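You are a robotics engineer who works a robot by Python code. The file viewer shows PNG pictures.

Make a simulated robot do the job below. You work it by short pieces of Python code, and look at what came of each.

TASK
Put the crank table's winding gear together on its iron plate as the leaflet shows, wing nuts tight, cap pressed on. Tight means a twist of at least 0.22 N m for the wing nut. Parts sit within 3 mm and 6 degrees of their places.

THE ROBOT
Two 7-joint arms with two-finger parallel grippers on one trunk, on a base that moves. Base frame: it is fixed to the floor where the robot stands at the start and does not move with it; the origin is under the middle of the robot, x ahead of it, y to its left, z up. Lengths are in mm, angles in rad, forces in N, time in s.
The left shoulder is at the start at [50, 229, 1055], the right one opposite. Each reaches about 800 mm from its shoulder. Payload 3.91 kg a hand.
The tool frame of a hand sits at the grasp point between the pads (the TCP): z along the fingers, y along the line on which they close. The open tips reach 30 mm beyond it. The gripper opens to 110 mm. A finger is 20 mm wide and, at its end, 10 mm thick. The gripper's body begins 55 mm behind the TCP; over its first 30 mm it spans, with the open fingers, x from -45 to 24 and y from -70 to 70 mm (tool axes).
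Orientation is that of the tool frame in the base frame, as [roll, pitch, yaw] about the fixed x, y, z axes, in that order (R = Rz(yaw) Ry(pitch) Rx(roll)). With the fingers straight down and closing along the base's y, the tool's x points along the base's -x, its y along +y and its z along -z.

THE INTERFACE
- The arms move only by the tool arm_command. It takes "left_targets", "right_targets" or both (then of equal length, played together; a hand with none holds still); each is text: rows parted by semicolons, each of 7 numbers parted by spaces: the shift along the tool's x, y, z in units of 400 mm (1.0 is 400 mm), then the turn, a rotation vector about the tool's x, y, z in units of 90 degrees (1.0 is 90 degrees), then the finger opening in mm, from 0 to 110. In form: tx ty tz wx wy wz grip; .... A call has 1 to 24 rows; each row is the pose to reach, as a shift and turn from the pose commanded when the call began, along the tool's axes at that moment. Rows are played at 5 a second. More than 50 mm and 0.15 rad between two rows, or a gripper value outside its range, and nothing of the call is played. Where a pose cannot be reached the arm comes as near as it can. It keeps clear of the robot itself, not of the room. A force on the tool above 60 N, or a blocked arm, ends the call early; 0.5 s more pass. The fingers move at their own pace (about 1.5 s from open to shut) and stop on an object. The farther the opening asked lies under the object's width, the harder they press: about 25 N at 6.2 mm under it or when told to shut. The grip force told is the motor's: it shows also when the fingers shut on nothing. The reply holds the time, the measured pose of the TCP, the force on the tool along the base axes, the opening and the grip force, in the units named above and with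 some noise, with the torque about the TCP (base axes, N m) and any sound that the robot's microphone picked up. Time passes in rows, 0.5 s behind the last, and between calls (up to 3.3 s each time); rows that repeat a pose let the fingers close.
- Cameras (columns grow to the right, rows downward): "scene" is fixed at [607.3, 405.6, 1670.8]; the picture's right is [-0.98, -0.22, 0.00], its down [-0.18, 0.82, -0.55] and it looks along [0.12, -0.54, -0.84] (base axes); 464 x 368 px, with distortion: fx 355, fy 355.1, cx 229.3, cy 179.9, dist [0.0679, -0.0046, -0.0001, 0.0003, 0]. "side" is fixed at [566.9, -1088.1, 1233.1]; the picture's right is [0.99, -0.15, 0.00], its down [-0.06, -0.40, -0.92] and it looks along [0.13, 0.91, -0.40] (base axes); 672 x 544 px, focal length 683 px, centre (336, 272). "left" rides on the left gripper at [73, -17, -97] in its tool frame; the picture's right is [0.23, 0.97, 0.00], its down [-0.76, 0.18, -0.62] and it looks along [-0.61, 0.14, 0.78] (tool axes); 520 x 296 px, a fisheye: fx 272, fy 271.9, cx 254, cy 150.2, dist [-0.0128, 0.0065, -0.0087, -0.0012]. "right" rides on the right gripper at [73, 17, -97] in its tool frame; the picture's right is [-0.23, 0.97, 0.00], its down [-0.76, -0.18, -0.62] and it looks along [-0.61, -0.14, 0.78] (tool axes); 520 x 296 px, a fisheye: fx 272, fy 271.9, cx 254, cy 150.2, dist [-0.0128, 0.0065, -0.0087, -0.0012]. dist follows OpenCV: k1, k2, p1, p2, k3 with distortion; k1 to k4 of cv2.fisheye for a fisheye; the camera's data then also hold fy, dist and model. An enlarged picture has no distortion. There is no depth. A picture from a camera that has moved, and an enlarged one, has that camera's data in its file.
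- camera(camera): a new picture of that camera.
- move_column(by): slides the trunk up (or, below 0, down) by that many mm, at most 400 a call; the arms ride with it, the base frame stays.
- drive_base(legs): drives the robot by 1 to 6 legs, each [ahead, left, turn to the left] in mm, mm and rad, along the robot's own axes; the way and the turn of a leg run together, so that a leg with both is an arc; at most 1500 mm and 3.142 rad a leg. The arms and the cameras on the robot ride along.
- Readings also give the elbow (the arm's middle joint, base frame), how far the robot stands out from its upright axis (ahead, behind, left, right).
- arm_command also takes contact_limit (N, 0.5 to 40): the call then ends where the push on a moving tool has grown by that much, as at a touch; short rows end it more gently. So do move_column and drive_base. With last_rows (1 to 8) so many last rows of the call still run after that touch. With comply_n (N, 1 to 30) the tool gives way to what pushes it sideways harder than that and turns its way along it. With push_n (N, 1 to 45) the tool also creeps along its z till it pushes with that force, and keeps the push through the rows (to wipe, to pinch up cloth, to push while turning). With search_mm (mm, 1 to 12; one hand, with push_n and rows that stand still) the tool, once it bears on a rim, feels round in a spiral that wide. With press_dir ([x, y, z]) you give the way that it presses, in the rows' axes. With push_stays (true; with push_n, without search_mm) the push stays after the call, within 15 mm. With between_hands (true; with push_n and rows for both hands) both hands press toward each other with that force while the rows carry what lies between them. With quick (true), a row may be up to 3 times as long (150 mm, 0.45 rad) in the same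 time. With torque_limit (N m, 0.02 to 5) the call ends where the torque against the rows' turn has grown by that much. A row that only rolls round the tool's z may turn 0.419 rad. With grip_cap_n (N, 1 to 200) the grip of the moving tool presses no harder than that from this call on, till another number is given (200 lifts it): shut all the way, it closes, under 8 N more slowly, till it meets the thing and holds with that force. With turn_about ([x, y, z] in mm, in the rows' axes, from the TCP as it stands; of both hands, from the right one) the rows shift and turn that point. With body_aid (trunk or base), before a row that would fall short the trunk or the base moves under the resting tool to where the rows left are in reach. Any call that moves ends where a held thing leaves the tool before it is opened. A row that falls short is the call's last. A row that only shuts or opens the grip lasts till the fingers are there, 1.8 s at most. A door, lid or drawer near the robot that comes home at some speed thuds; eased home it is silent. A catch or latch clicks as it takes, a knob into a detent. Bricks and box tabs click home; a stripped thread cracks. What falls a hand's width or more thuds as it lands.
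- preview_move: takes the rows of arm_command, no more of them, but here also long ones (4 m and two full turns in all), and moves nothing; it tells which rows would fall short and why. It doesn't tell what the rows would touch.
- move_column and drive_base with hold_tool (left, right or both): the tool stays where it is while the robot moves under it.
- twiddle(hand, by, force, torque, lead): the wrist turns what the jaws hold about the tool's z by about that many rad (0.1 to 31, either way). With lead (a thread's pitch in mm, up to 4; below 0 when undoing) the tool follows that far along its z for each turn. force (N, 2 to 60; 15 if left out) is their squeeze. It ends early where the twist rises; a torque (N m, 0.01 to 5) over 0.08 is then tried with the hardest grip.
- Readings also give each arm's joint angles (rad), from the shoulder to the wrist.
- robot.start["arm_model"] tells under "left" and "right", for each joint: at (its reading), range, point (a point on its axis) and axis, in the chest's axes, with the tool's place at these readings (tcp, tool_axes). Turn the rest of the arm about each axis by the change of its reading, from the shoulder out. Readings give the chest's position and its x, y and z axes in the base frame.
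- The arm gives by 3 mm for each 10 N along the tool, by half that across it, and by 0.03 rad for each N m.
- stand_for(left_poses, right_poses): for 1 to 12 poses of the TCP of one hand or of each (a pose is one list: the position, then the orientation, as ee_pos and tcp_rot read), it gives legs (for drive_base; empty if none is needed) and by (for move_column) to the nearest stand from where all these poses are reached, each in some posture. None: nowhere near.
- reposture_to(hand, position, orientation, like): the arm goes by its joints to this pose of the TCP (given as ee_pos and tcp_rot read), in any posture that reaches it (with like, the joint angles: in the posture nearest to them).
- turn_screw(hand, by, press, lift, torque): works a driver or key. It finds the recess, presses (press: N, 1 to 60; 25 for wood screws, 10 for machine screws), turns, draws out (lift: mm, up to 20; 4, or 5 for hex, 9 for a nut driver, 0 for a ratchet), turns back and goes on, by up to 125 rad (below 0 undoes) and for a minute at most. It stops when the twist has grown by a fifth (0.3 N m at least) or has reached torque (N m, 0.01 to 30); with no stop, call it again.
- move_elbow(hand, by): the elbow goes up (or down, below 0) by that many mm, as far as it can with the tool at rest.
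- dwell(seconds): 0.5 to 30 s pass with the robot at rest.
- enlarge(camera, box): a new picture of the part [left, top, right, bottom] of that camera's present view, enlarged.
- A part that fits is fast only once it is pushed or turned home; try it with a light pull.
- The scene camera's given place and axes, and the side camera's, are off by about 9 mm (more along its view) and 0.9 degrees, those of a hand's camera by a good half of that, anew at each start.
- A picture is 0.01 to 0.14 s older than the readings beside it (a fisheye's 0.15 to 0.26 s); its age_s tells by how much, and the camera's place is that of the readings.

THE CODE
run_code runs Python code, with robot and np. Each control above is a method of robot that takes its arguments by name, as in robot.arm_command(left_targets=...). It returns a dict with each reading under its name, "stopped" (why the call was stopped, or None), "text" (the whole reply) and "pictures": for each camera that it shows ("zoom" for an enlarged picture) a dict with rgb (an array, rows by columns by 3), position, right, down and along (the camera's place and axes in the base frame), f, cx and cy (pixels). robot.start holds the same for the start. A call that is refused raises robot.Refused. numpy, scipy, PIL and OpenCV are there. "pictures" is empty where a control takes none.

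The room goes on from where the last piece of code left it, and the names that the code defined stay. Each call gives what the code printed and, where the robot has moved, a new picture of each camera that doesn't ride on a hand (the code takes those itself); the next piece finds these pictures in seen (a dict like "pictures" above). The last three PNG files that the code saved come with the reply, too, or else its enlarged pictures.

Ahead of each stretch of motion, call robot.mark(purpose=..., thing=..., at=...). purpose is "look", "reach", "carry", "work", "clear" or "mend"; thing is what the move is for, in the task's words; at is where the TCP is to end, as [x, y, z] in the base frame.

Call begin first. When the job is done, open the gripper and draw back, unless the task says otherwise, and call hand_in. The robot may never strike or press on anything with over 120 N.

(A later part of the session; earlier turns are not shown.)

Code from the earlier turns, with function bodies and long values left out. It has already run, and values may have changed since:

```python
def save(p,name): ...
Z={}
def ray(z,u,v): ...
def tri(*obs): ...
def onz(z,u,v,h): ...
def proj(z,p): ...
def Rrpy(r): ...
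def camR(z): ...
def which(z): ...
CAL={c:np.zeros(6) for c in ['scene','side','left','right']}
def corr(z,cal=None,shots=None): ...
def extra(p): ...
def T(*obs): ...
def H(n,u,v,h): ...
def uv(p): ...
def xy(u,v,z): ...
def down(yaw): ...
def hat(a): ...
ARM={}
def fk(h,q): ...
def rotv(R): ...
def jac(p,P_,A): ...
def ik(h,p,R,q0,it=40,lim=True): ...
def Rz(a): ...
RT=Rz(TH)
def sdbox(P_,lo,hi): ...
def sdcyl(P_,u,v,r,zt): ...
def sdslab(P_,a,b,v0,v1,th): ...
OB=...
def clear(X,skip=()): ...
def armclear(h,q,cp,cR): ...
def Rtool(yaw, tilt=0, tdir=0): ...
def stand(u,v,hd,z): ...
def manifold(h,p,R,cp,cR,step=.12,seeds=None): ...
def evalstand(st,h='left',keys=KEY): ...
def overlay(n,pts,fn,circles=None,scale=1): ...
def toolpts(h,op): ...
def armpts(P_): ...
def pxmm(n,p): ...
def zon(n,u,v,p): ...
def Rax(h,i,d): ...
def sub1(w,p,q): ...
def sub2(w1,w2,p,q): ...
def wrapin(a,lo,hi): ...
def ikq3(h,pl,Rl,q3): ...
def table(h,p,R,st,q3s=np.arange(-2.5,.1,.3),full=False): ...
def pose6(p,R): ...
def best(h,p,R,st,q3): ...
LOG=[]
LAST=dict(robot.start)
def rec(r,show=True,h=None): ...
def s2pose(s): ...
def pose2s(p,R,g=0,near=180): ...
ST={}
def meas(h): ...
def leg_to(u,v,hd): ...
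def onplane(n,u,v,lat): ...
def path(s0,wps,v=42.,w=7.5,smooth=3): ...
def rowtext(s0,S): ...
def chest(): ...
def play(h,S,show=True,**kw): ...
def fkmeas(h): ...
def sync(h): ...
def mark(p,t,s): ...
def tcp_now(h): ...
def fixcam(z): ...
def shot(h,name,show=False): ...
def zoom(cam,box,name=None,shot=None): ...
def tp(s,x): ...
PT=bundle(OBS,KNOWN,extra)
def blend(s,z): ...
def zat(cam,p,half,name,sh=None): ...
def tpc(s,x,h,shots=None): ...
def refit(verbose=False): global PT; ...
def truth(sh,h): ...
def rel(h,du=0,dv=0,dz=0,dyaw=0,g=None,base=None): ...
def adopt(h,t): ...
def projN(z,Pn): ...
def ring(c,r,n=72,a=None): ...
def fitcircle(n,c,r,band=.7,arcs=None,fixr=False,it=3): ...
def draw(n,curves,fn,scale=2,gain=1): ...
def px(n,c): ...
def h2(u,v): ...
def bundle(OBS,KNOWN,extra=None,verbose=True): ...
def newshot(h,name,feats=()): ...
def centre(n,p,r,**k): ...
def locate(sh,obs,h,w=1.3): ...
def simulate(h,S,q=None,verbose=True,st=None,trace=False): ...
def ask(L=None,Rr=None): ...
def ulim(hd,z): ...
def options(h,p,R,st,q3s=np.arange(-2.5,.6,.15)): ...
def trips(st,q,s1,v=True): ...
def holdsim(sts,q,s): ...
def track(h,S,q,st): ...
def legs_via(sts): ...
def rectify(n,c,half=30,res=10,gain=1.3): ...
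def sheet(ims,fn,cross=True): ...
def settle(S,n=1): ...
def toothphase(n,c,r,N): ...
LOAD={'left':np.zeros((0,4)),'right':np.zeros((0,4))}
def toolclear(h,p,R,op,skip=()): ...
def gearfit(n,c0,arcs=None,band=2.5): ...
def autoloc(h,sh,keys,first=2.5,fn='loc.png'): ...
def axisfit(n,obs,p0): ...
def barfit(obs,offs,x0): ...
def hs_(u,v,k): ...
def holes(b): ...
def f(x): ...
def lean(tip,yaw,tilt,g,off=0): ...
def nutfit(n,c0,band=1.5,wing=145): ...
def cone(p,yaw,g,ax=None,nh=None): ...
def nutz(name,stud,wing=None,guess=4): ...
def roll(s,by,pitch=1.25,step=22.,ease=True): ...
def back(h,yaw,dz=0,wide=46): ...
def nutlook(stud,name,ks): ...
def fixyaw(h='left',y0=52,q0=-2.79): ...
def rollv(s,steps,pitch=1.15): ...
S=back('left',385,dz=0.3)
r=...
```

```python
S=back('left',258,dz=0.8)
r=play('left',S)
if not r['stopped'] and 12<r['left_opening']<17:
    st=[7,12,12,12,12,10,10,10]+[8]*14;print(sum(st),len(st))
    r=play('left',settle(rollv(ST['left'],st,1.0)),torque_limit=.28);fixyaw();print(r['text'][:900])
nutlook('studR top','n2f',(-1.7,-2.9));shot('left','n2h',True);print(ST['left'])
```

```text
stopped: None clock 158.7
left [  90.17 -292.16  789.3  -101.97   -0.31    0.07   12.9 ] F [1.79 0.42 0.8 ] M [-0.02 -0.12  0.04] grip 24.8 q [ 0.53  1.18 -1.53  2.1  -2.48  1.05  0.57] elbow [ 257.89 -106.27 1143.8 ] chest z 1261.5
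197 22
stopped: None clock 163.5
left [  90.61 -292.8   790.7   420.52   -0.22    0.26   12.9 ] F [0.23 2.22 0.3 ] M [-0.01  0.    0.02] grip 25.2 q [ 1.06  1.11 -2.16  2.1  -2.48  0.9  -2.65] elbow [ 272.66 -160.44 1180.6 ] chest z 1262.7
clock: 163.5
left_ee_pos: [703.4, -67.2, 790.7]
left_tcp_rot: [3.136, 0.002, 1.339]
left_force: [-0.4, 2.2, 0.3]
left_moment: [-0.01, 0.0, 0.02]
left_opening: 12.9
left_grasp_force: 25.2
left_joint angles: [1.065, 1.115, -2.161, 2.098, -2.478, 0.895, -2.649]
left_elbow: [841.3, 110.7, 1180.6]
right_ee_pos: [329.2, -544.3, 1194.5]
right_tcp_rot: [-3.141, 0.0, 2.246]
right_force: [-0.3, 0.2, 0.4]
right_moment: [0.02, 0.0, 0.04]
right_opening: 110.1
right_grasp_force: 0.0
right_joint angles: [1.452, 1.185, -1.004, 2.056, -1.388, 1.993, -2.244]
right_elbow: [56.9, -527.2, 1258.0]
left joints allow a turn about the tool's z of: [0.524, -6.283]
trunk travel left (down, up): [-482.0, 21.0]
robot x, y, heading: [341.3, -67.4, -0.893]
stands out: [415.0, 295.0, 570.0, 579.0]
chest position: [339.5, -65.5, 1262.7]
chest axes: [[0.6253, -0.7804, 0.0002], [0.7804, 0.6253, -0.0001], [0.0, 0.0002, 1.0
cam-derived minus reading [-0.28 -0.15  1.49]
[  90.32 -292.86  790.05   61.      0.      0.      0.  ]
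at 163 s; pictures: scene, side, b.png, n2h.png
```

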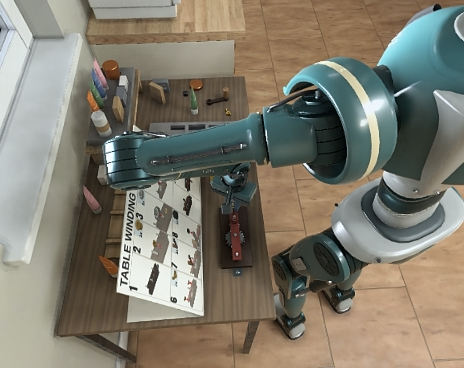

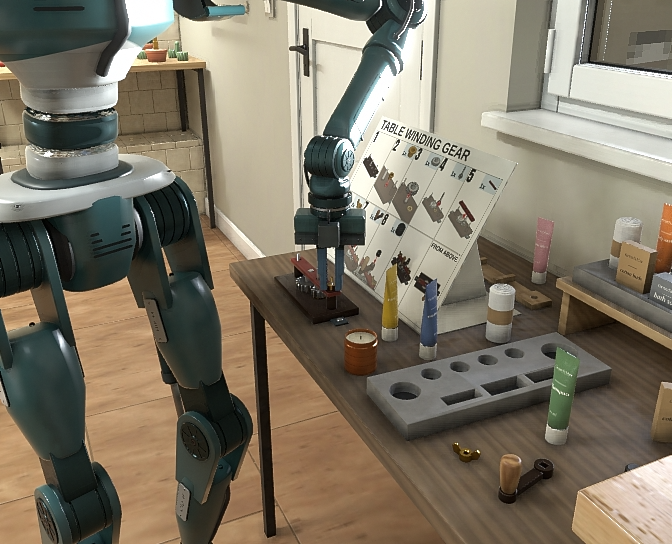

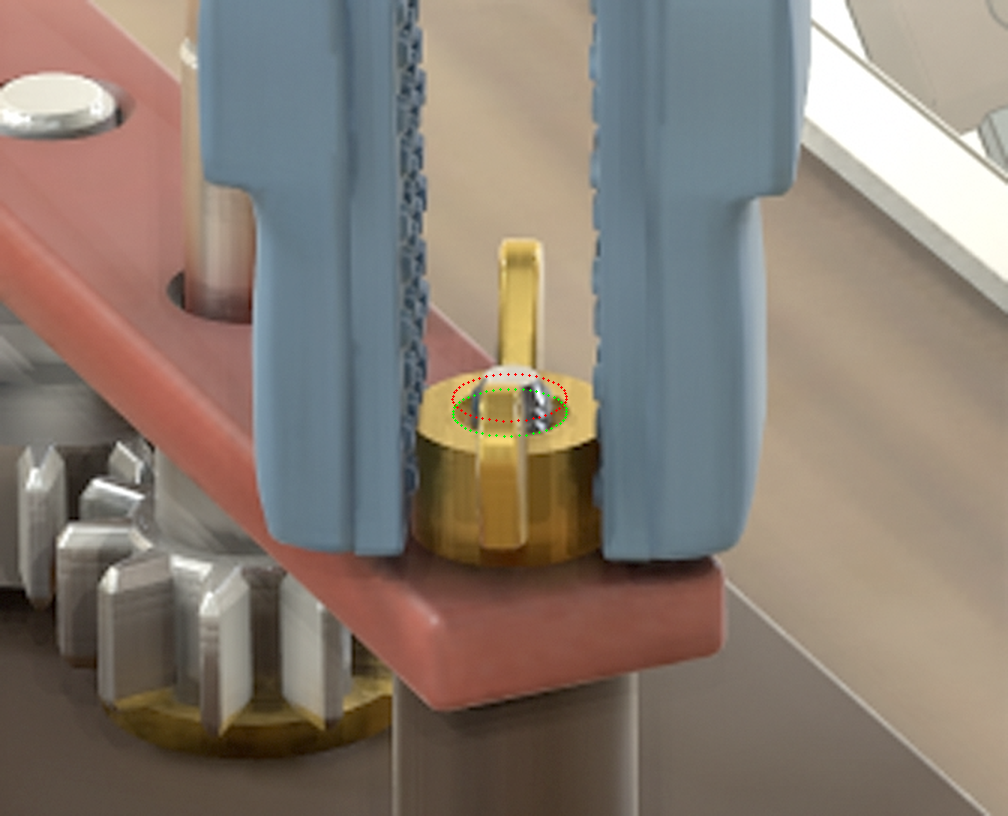

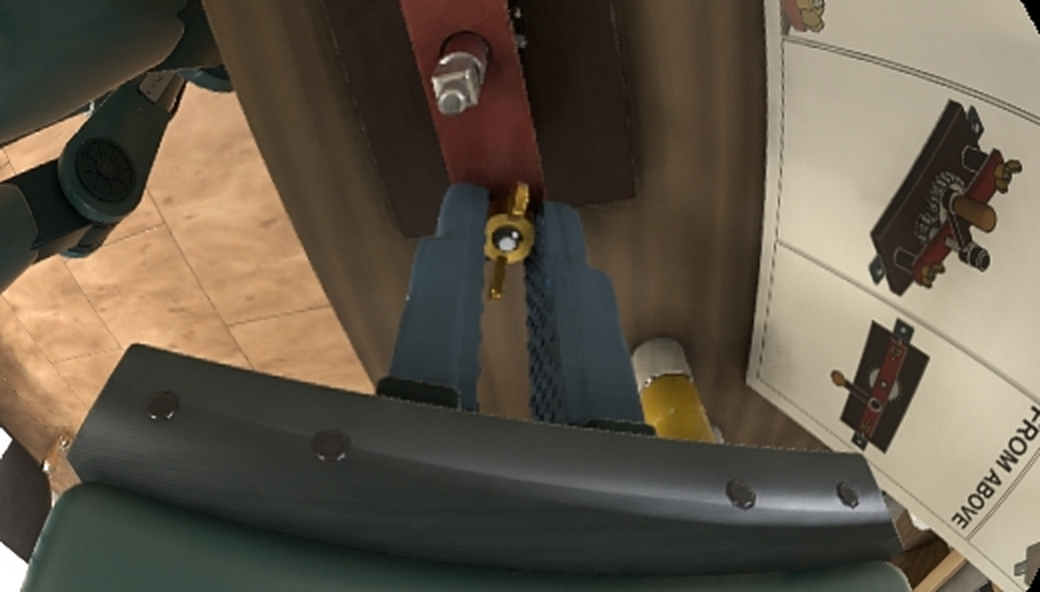

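```python
S=back('left',250,dz=0.0)
r=play('left',S)
if not r['stopped'] and 12<r['left_opening']<17:
    st=[6]+[8]*22;print(sum(st),len(st))
    r=play('left',settle(rollv(ST['left'],st,1.0)),torque_limit=.28);fixyaw();print(r['text'][:700])
nutlook('studR top','n2g',(-1.7,-2.9));shot('left','n2h',True);print(ST['left'])
```

```text
stopped: None clock 167.2
left [  91.32 -293.22  789.4  -109.99   -0.31   -0.07   13.7 ] F [-0.47 -0.18 -0.1 ] M [ 0.02 -0.02 -0.03] grip 25.7 q [ 0.54  1.18 -1.54  2.11 -2.47  1.05  0.44] elbow [ 258.79 -107.47 1145.5 ] chest z 1261.4
182 23
stopped: stopped in row 21 (left hand): the torque grew by the amount asked; the commanded pose is now the measured one clock 174.2
left [  90.88 -292.57  789.3    93.58   -0.44    0.03   14.1 ] F [ 1.67 -0.69 -0.4 ] M [ 0.01 -0.1  -0.11] grip 24.8 q [ 0.97  1.14 -2.04  2.1  -2.47  0.94 -2.12] elbow [ 270.73 -148.11 1170.3 ] chest z 1261.8
STOP: stopped in row 21 (left hand): the torque grew by the amount asked; the commanded pose is now the measured one
clock: 174.2
left_ee_pos: [703.6, -66.9, 789.3]
left_tcp_rot: [3.134, 0.001, 1.916]
left_force: [1.8, -0.2, -0.4]
left_moment: [0.04, -0.09, -0.11]
left_opening: 14.1
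left_grasp_force: 24.8
left_joint angles: [0.97, 1.141, -2.044, 2.105, -2.473, 0.935, -2.122]
left_elbow: [836.0, 122.0, 1170.3]
right_ee_pos: [329.3, -544.4, 1194.5]
right_tcp_rot: [-3.141, 0.0, 2.246]
right_force: [-0.2, 0.1, -0.7]
right_moment: [0.01, 0.01, -0.02]
right_opening: 110.1
right_grasp_force: 0.0
right_joint angles: [1.456, 1.183, -1.002, 2.054, -1.384, 1.998, -2.243]
right_elbow: [58.5, -526.1, 1257.2]
left joints allow a turn about the tool's z of: [1.047, -6.283]
trunk travel left (down, up): [-481.0, 22.0]
rob
cam-derived minus reading [-0.73 -1.1   1.98]
[  90.88 -292.57  789.3    93.58   -0.44    0.03    0.  ]
at 174 s; pictures: scene, side, b.png, n2h.png
```

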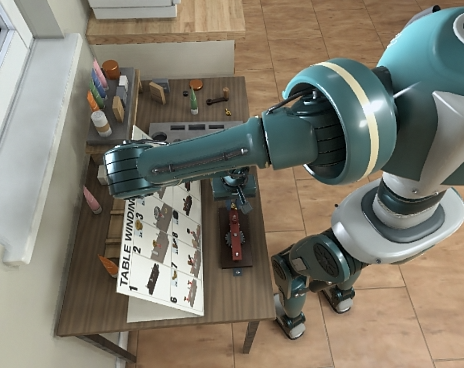

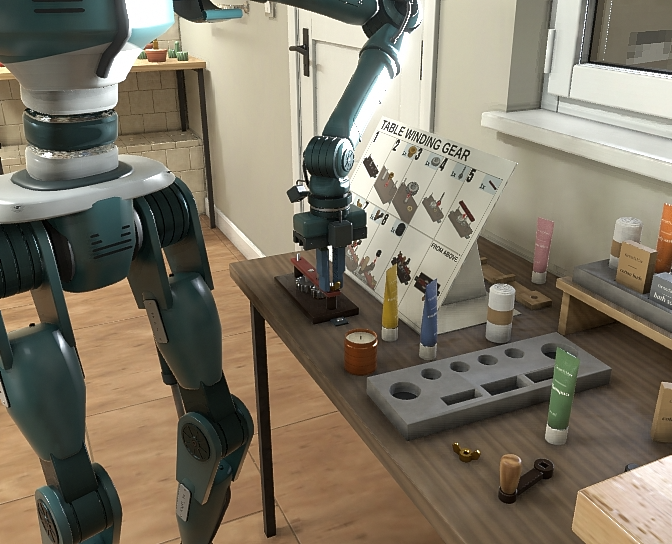

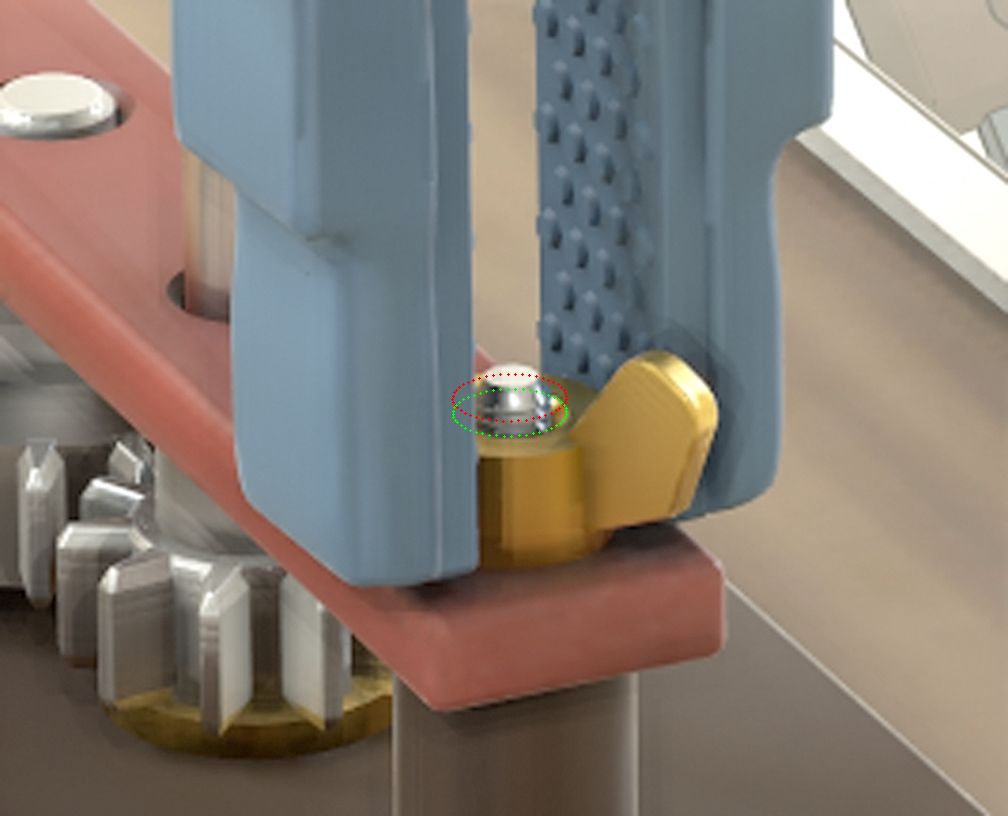

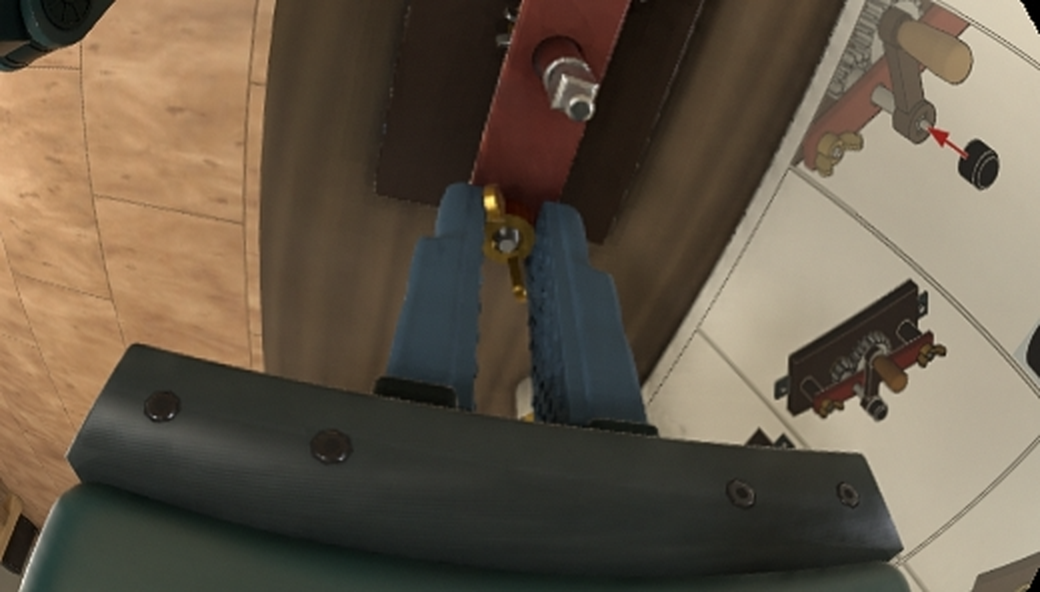

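```python
r=play('left',settle(rollv(ST['left'],[1.25]*4,0),3),torque_limit=.55);fixyaw();print(r['text'][:330])
nutlook('studR top','n2i',(-1.7,-2.9))
```

```text
stopped: None clock 176.1
left [  90.86 -292.67  789.3    88.94   -0.32    0.12   14.2 ] F [-0.48 -0.59  0.2 ] M [0.05 0.05 0.15] grip 25.2 q [ 0.98  1.14 -2.06  2.1  -2.47  0.93 -2.2 ] elbow [ 269.38 -147.72 1175.  ] chest z 1261.8
clock: 176.1
left_ee_pos: [703.6, -67.0, 789.3]
left_tcp_rot: [3.136, 0.002, 1.835]
left_force: [-0.3, -0.7, 0.2]
left_mean force: [0.02, -0.35, 0.13]
left_moment: [0.03, 0.06, 0.15]
left_opening: 14.2
left_grasp_force: 25.2
left_joint angles: [0.981, 1.14, -2.058, 2.105, -2.473, 0.929, -2.199]
left_elbow: [834.6, 122.0, 1175.0]
at 176 s; pictures: scene, side, b.png
```

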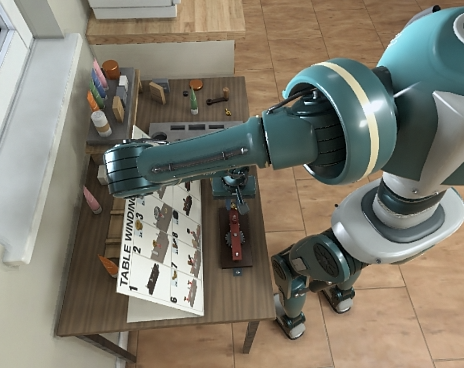

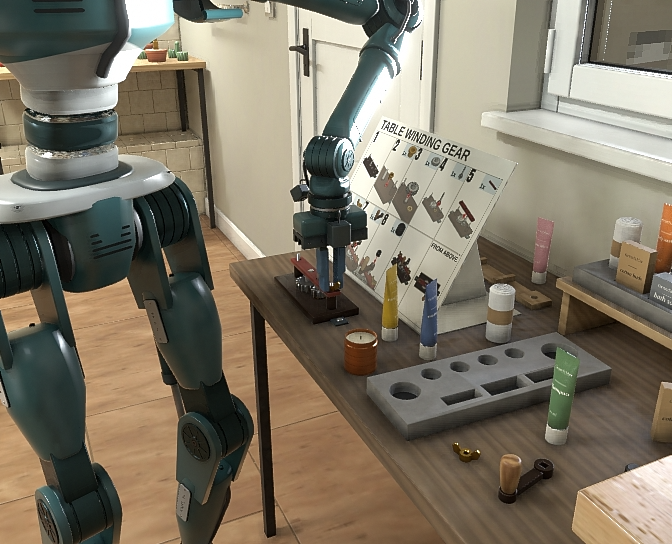

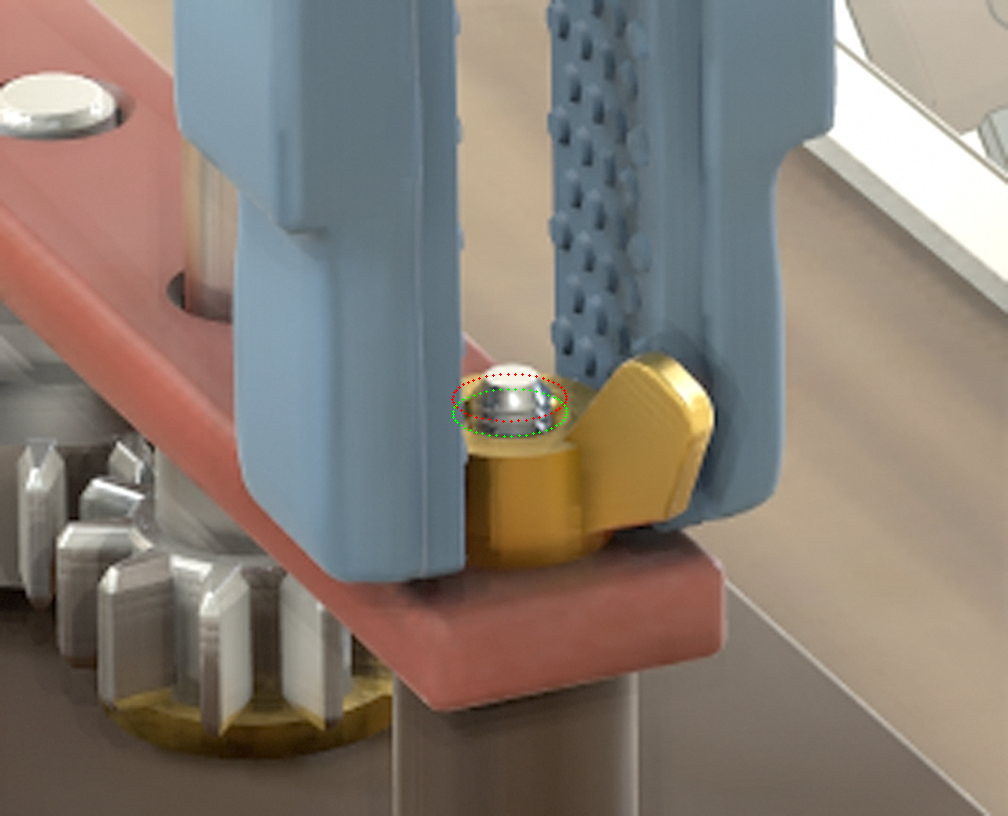

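```python
r=play('left',settle(rollv(ST['left'],[2]*7,0),3),torque_limit=.27);fixyaw();print(r['text'][:330])
nutlook('studR top','n2j',(-1.7,-2.9))
```

```text
stopped: None clock 179.4
left [  90.98 -292.6   789.3    75.07   -0.18    0.34   14.2 ] F [-0.26 -2.32 -0.9 ] M [ 0.05 -0.    0.23] grip 24.9 q [ 1.02  1.13 -2.1   2.1  -2.48  0.92 -2.42] elbow [ 267.2  -151.67 1173.3 ] chest z 1261.8
clock: 179.4
left_ee_pos: [703.7, -66.9, 789.3]
left_tcp_rot: [3.137, 0.005, 1.593]
left_force: [0.4, -2.3, -0.9]
left_mean force: [0.0, -1.94, -0.11]
left_moment: [0.05, 0.01, 0.23]
left_opening: 14.2
left_grasp_force: 24.9
left_joint angles: [1.018, 1.134, -2.1, 2.105, -2.475, 0.915, -2.424]
left_elbow: [833.6, 117.6, 1173.3]
at 179 s; pictures: scene, side, b.png
```

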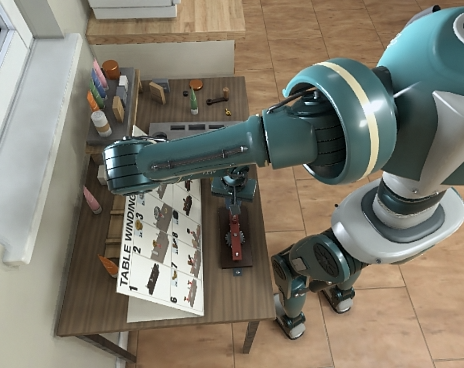

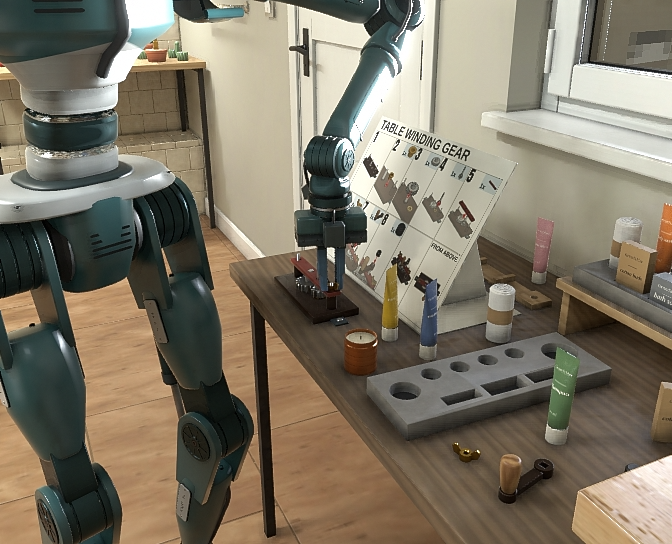

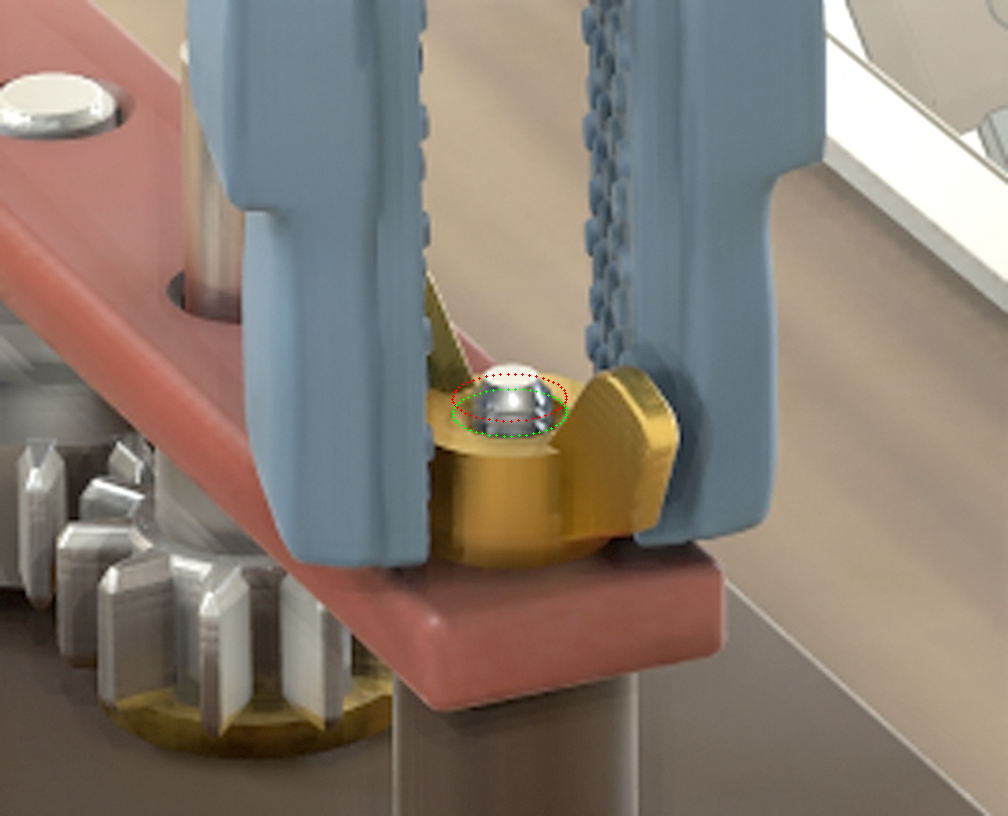

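```python
r=play('left',settle(rollv(ST['left'],[3]*7,0),3),torque_limit=.25);fixyaw();print(r['text'][:330])
nutlook('studR top','n2k',(-1.7,-2.9))
```

```text
stopped: None clock 183.1
left [  91.05 -292.72  789.3    54.22   -0.37    0.13   14.1 ] F [ 1.02 -0.09  0.4 ] M [-0.01  0.01  0.27] grip 25.3 q [ 1.07  1.12 -2.17  2.1  -2.48  0.9  -2.76] elbow [ 273.6  -160.82 1177.1 ] chest z 1261.8
clock: 183.1
left_ee_pos: [703.8, -67.0, 789.3]
left_tcp_rot: [3.135, -0.002, 1.229]
left_force: [1.0, 0.2, 0.4]
left_mean force: [-0.29, 0.03, 0.0]
left_moment: [-0.01, 0.01, 0.27]
left_opening: 14.1
left_grasp_force: 25.3
left_joint angles: [1.075, 1.117, -2.169, 2.103, -2.475, 0.897, -2.759]
left_elbow: [842.3, 110.6, 1177.1]
at 183 s; pictures: scene, side, b.png
```

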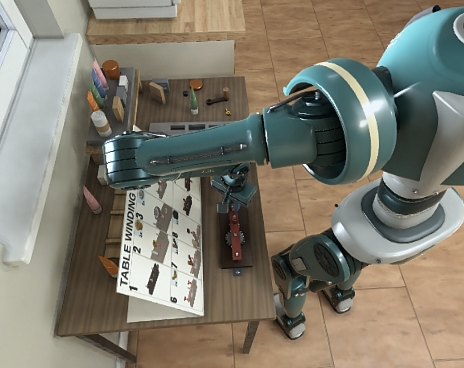

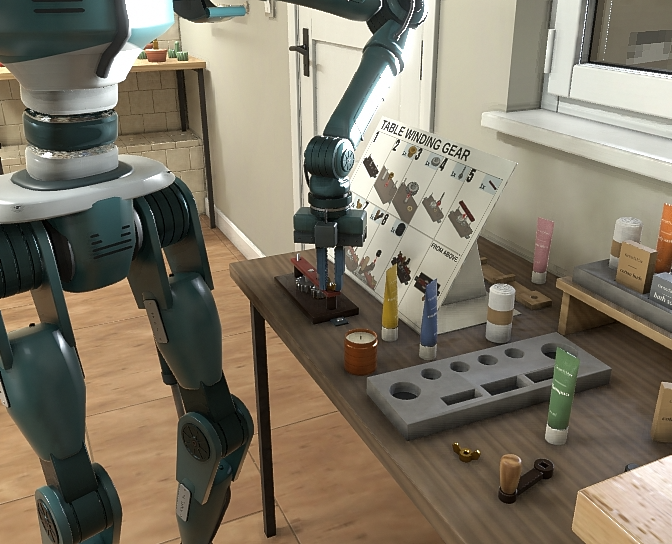

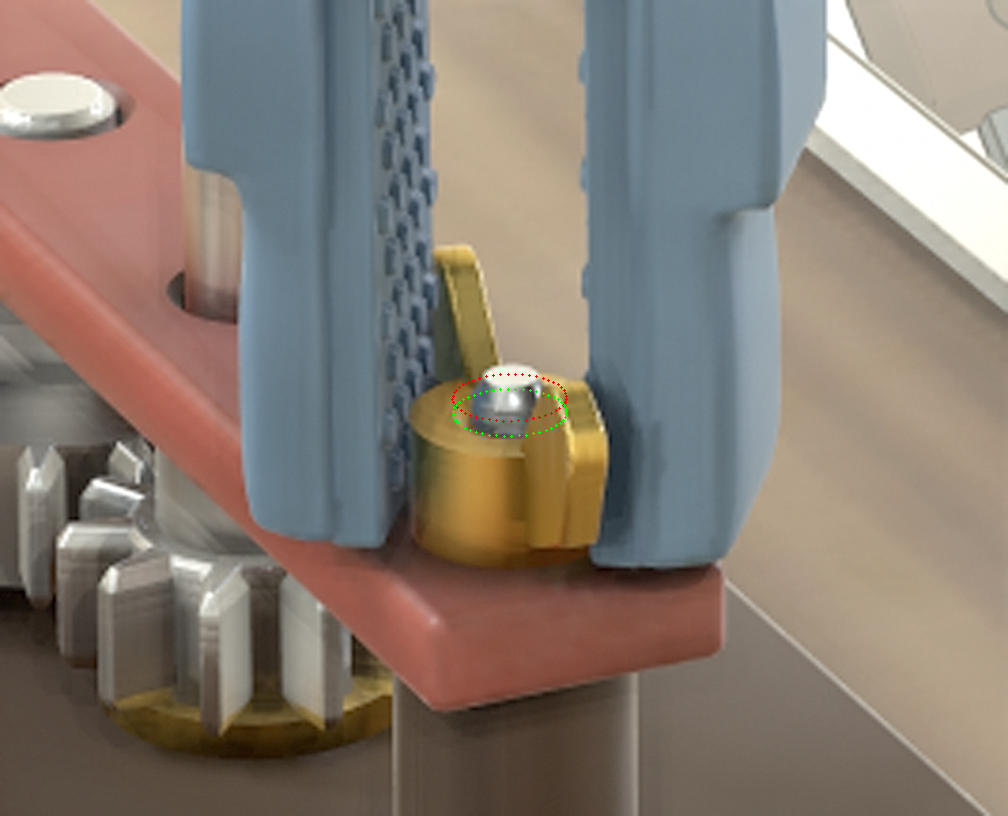

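```python
r=robot.camera(camera='left');print([k for k in r]);print(r['text'][:600])
S=rollv(ST['left'],[3]*5,0)
p=robot.preview_move(left_targets=rowtext(ST['left'],S));print([k for k in p]);print(p['text'][:600])
print(LAST['text'][330:])
print(robot.start['arm_model']['left'])
```

```text
['stopped', 'text', 'taken', 'pictures']
taken
['stopped', 'text', 'every row is in reach', 'pictures']
every row is in reach

right_ee_pos: [329.2, -544.4, 1194.4]
right_tcp_rot: [-3.141, 0.0, 2.246]
right_force: [-0.7, 0.5, 0.8]
right_mean force: [0.02, -0.64, 0.12]
right_moment: [-0.03, 0.02, -0.05]
right_opening: 110.1
right_grasp_force: 0.0
right_joint angles: [1.456, 1.183, -1.002, 2.054, -1.384, 1.998, -2.243]
right_elbow: [58.5, -526.1, 1257.2]
left joints allow a turn about the tool's z of: [0.349, -6.283]
trunk travel left (down, up): [-481.0, 22.0]
robot x, y, heading: [341.4, -67.5, -0.893]
stands out: [415.0, 295.0, 571.0, 579.0]
chest position: [340.2, -65.1, 1261.8]
chest axes: [[0.6252, -0.7804, 0.0], [0.7804, 0.6252, 0.0], [0.0, 0.0, 1.0]]
stops so far: 2
{'at': [1.90154, 0.23056, -1.42035, 1.28962, -1.31284, 1.86925, -2.01743], 'range': [[-1.15192, 2.96706], [-0.40143, 2.56563], [-2.56563, 2.56563], [0.03491, 2.51327], [-2.86234, 2.86234], [-2.00713, 2.00713], [-3.00197, 3.00197]], 'point': [[50.0, 164.6, 0.0], [50.0, 229.0, 0.0], [135.6, 250.2, 29.4], [338.8, 280.6, 102.3], [395.3, 207.6, 135.4], [479.7, 31.9, 195.5], [479.8, 31.9, 140.5]], 'axis': [[0.0, -1.0, 0.0], [-0.3247, 0.0, 0.9458], [-0.9208, -0.2285, -0.3161], [0.3534, -0.1459, -0.924], [-0.414, 0.8614, -0.2943], [0.9013, 0.4333, 0.0003], [-0.0004, 0.0001, 1.0]], 'slides': [False, False, False, False, False, False, False], 'tcp': [479.8, 31.9, 5.5], 'tool_axes': [[-1.0, -0.0015, -0.0004], [-0.0015, 1.0, -0.0001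], [0.0004, -0.0001, -1.0]]}
at 183 s; pictures: scene, side
```

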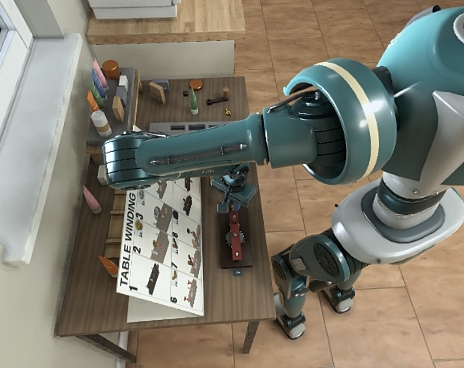

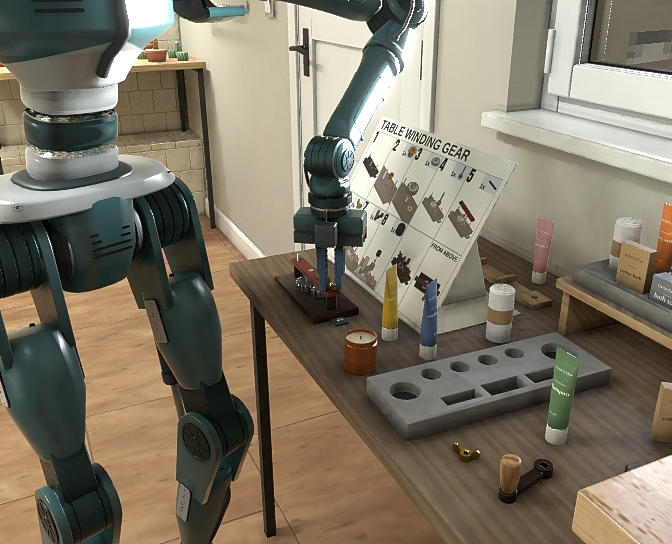

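```python
r=play('left',settle(S,2),torque_limit=.25);fixyaw();print(r['text'][:330])
nutlook('studR top','n2l',(-1.7,-2.9))
```

```text
stopped: None clock 185.8
left [  91.05 -292.72  789.3    39.49   -0.37    0.26   14.1 ] F [-0.72 -0.31 -0.5 ] M [0.01 0.03 0.41] grip 25.6 q [ 1.13  1.09 -2.24  2.1  -2.49  0.87 -2.98] elbow [ 271.73 -170.48 1186.6 ] chest z 1263.9
clock: 185.8
left_ee_pos: [703.8, -67.0, 789.3]
left_tcp_rot: [3.134, -0.002, 0.972]
left_force: [-0.6, -0.5, -0.5]
left_mean force: [-0.22, 0.11, 0.34]
left_moment: [0.0, 0.03, 0.41]
left_opening: 14.1
left_grasp_force: 25.6
left_joint angles: [1.129, 1.093, -2.243, 2.098, -2.487, 0.873, -2.978]
left_elbow: [843.2, 100.8, 1186.
at 186 s; pictures: scene, side, b.png
```

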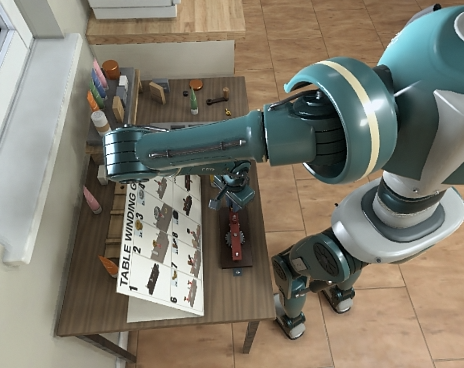

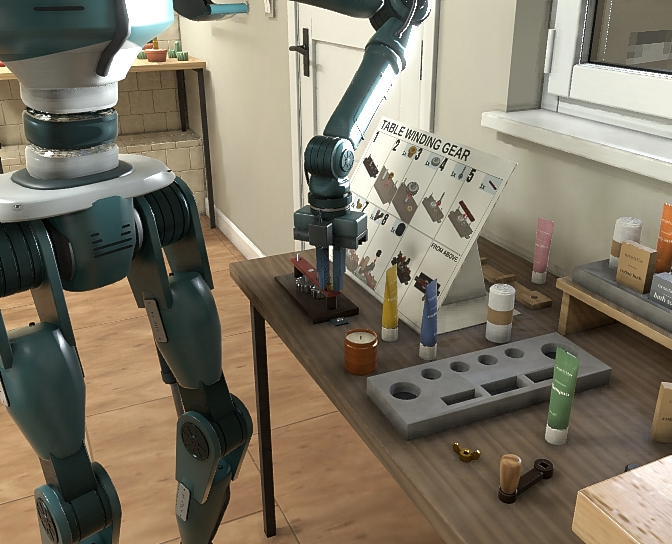

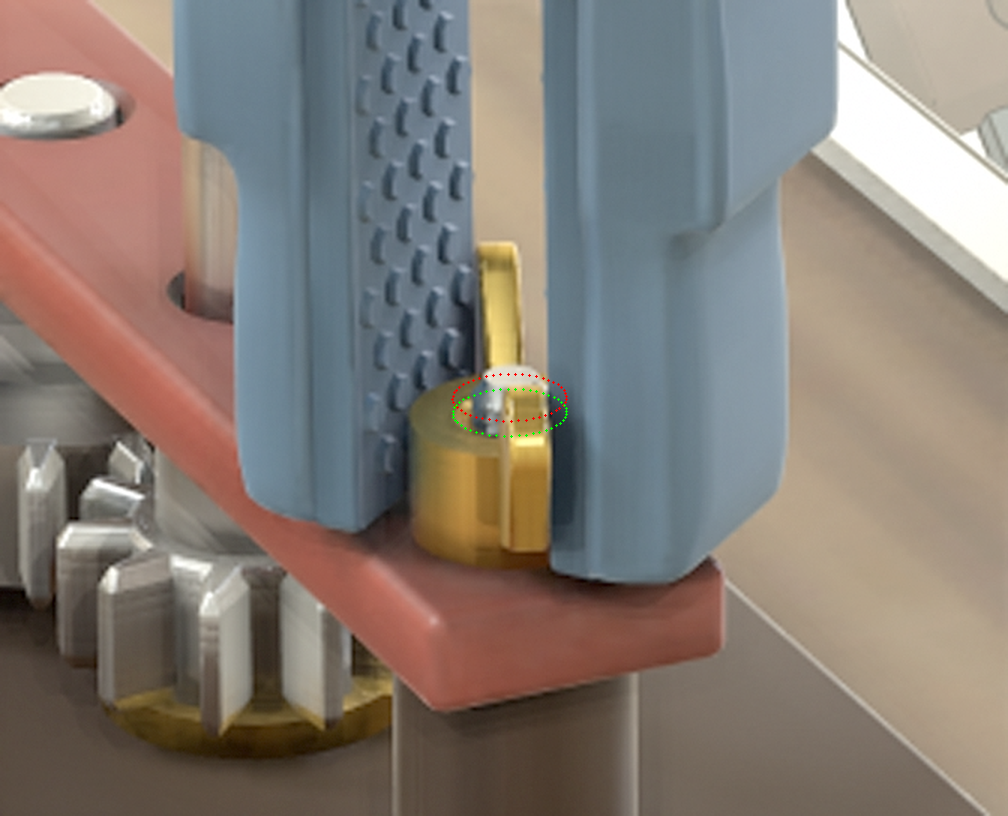

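```python
print(OB); print(LOAD); print({k:uv(v) for k,v in PT.items()})
```

```text
{'leaf': <function <lambda> at 0x7f1a5ad62e80>, 'prop': <function <lambda> at 0x7f1a5ad62f20>, 'sill': <function <lambda> at 0x7f1a5ad62fc0>, 'wall': <function <lambda> at 0x7f1a5ad63060>, 'orange': <function <lambda> at 0x7f1a589d89a0>, 'pink': <function <lambda> at 0x7f1a5ad631a0>, 'yellow': <function <lambda> at 0x7f1a5ad63240>, 'blue': <function <lambda> at 0x7f1a5ad632e0>, 'green': <function <lambda> at 0x7f1a5ad63380>, 'shelf': <function <lambda> at 0x7f1a5ad63420>, 'towel': <function <lambda> at 0x7f1a5ad634c0>, 'candle': <function <lambda> at 0x7f1a5ad63560>, 'soap': <function <lambda> at 0x7f1a5ad63600>, 'counter': <function <lambda> at 0x7f1a5ad636a0>, 'boxes': <function <lambda> at 0x7f1a5ad63740>, 'tray': <function <lambda> at 0x7f1a5ad637e0>}
{'left': array([], shape=(0, 4), dtype=float64), 'right': array([], shape=(0, 4), dtype=float64)}
{'studL top': array([  88.98, -148.81,  768.66]), 'pin top': array([  89.71, -206.65,  757.37]), 'studR top': array([  90.32, -292.86,  768.78]), 'hole': array([  89.54, -245.49,  723.12]), 'corner nearL': array([  47.81, -129.56,  722.92]), 'corner nearR': array([  49.04, -312.8 ,  722.57]), 'corner farR': array([ 131.83, -312.24,  722.56]), 'bush': array([ 49.63, -38.05, 723.05]), 'nut1': array([  80.25, -700.81,  717.5 ]), 'knob': array([  83.78, -773.59,  760.35]), 'sq': array([ 145.48, -759.36,  720.52]), 'cap': array([ 233.06, -806.98,  720.98]), 'nut2': array([ 496.93, -195.6 ,  717.48]), 'pinion top': array([ 425.85, -402.6 ,  790.44]), 'bridge h4': array([ 426.97, -342.71,  732.29]), 'bridge h3': array([ 428.8 , -284.27,  732.17]), 'bridge h2': array([ 429.76, -245.85,  732.32]), 'corner farL': array([ 129.97, -129.54,  722.72]),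 'lugR': array([  90.6 , -325.29,  715.58]), 'lugL': array([  88.76, -117.25,  715.49]), 'tcorner': array([ -0.93,   1.43, 709.8 ]), 'tin': array([ 193.64, -850.38,  719.92]), 'held bush': array([  91.11, -246.75,  765.3 ])}
at 186 s; pictures: none, as the robot has not moved
```

```python
print(uv(corr(Z['side1'])['position']))
zat('side',PT['nut1'],20,'nut1s');draw('nut1s',[ring(PT['nut1'],4.15,48)],'a.png',gain=1.3,scale=1.2)
zat('side',(PT['knob']+PT['sq'])/2,42,'cranks');draw('cranks',[ring(PT['sq'],11,48),ring(PT['knob'],8,48)],'b.png',gain=1.6,scale=1.4)
zat('scene',(PT['knob']+PT['sq'])/2,30,'parts');draw('parts',[ring(PT['sq'],11,48),ring(PT['knob'],8,48),ring(PT['cap'],8,48),ring(PT['nut1'],7.5,48)],'c.png',gain=1.6,scale=1.4)
print(CAL)
```

```text
[ -324.79 -1232.85  1231.12]
{'scene': array([-2.61,  8.02,  4.22, -0.01,  0.  , -0.  ]), 'side': array([-0.47,  0.91,  2.85,  0.01, -0.  ,  0.01]), 'left': array([ 0.02,  0.03, -0.47,  0.  ,  0.  , -0.  ]), 'right': array([-2.64,  0.92, -5.87, -0.01, -0.  ,  0.01])}
at 186 s; pictures: a.png, b.png, c.png
```

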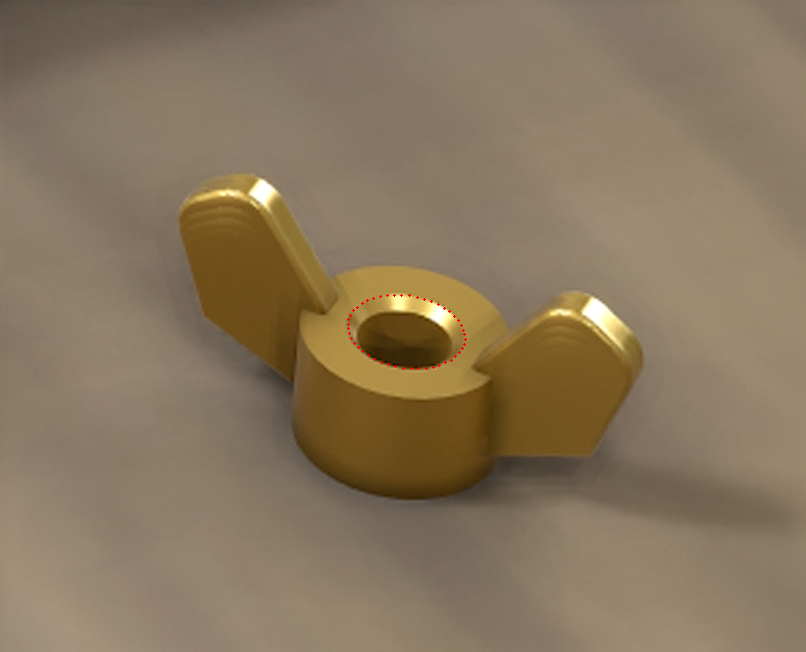

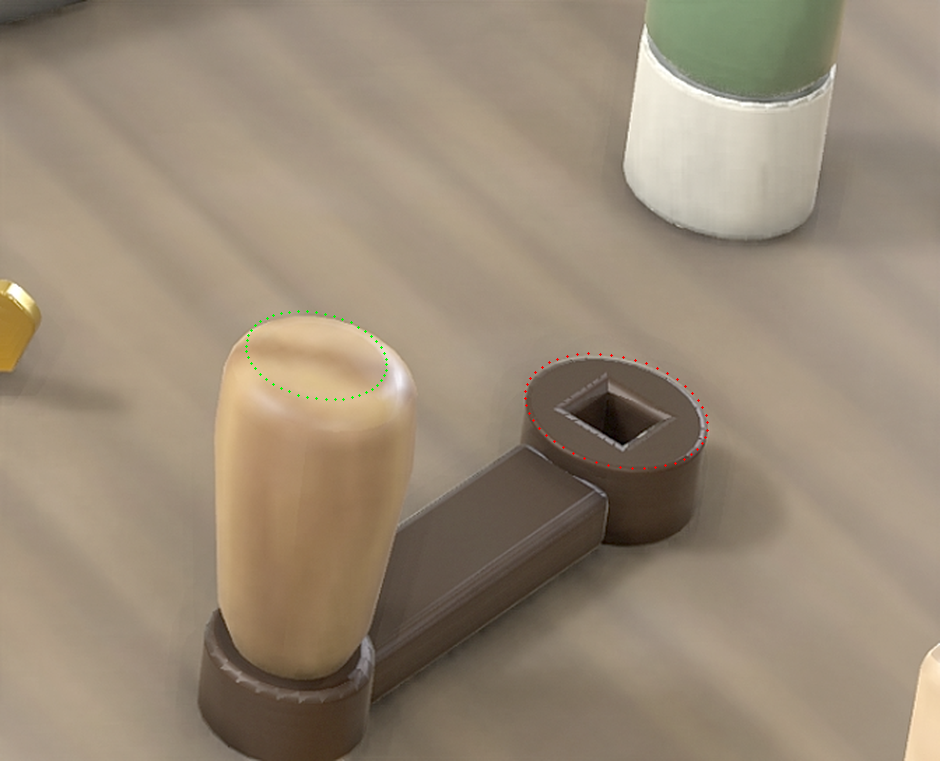

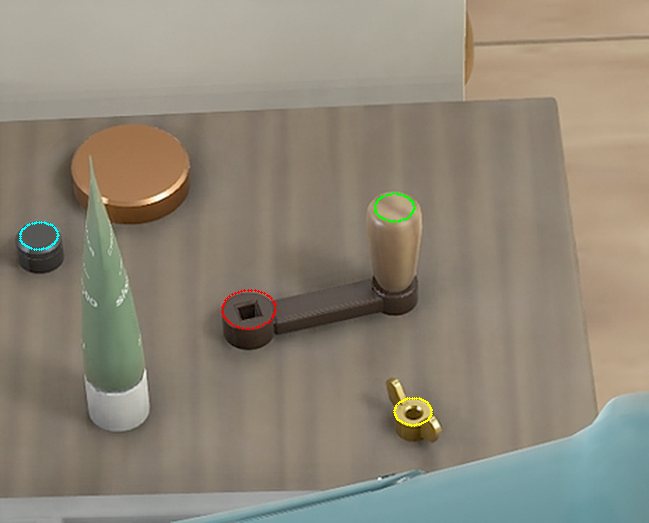

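```python
a=H('nut1s',245/1.2,180/1.2,726);b=H('nut1s',578/1.2,297/1.2,726);print(a,b)
a=np.array(a);b=np.array(b)
print(np.degrees(np.arctan2(*(uv(a)-uv(b))[1::-1])))
print(ARM['right']['rng'])
sync('right');print(ST['right'])
```

```text
[ 797.28 -453.89  726.  ] [ 816.54 -470.42  726.  ]
123.15845401732506
[[-1.15  2.97]
 [-0.4   2.57]
 [-2.57  2.57]
 [ 0.03  2.51]
 [-2.86  2.86]
 [-2.01  2.01]
 [-3.    3.  ]]
[-402.43 -646.58 1194.84  112.54    0.02    0.04  110.  ]
at 186 s; pictures: none, as the robot has not moved
```

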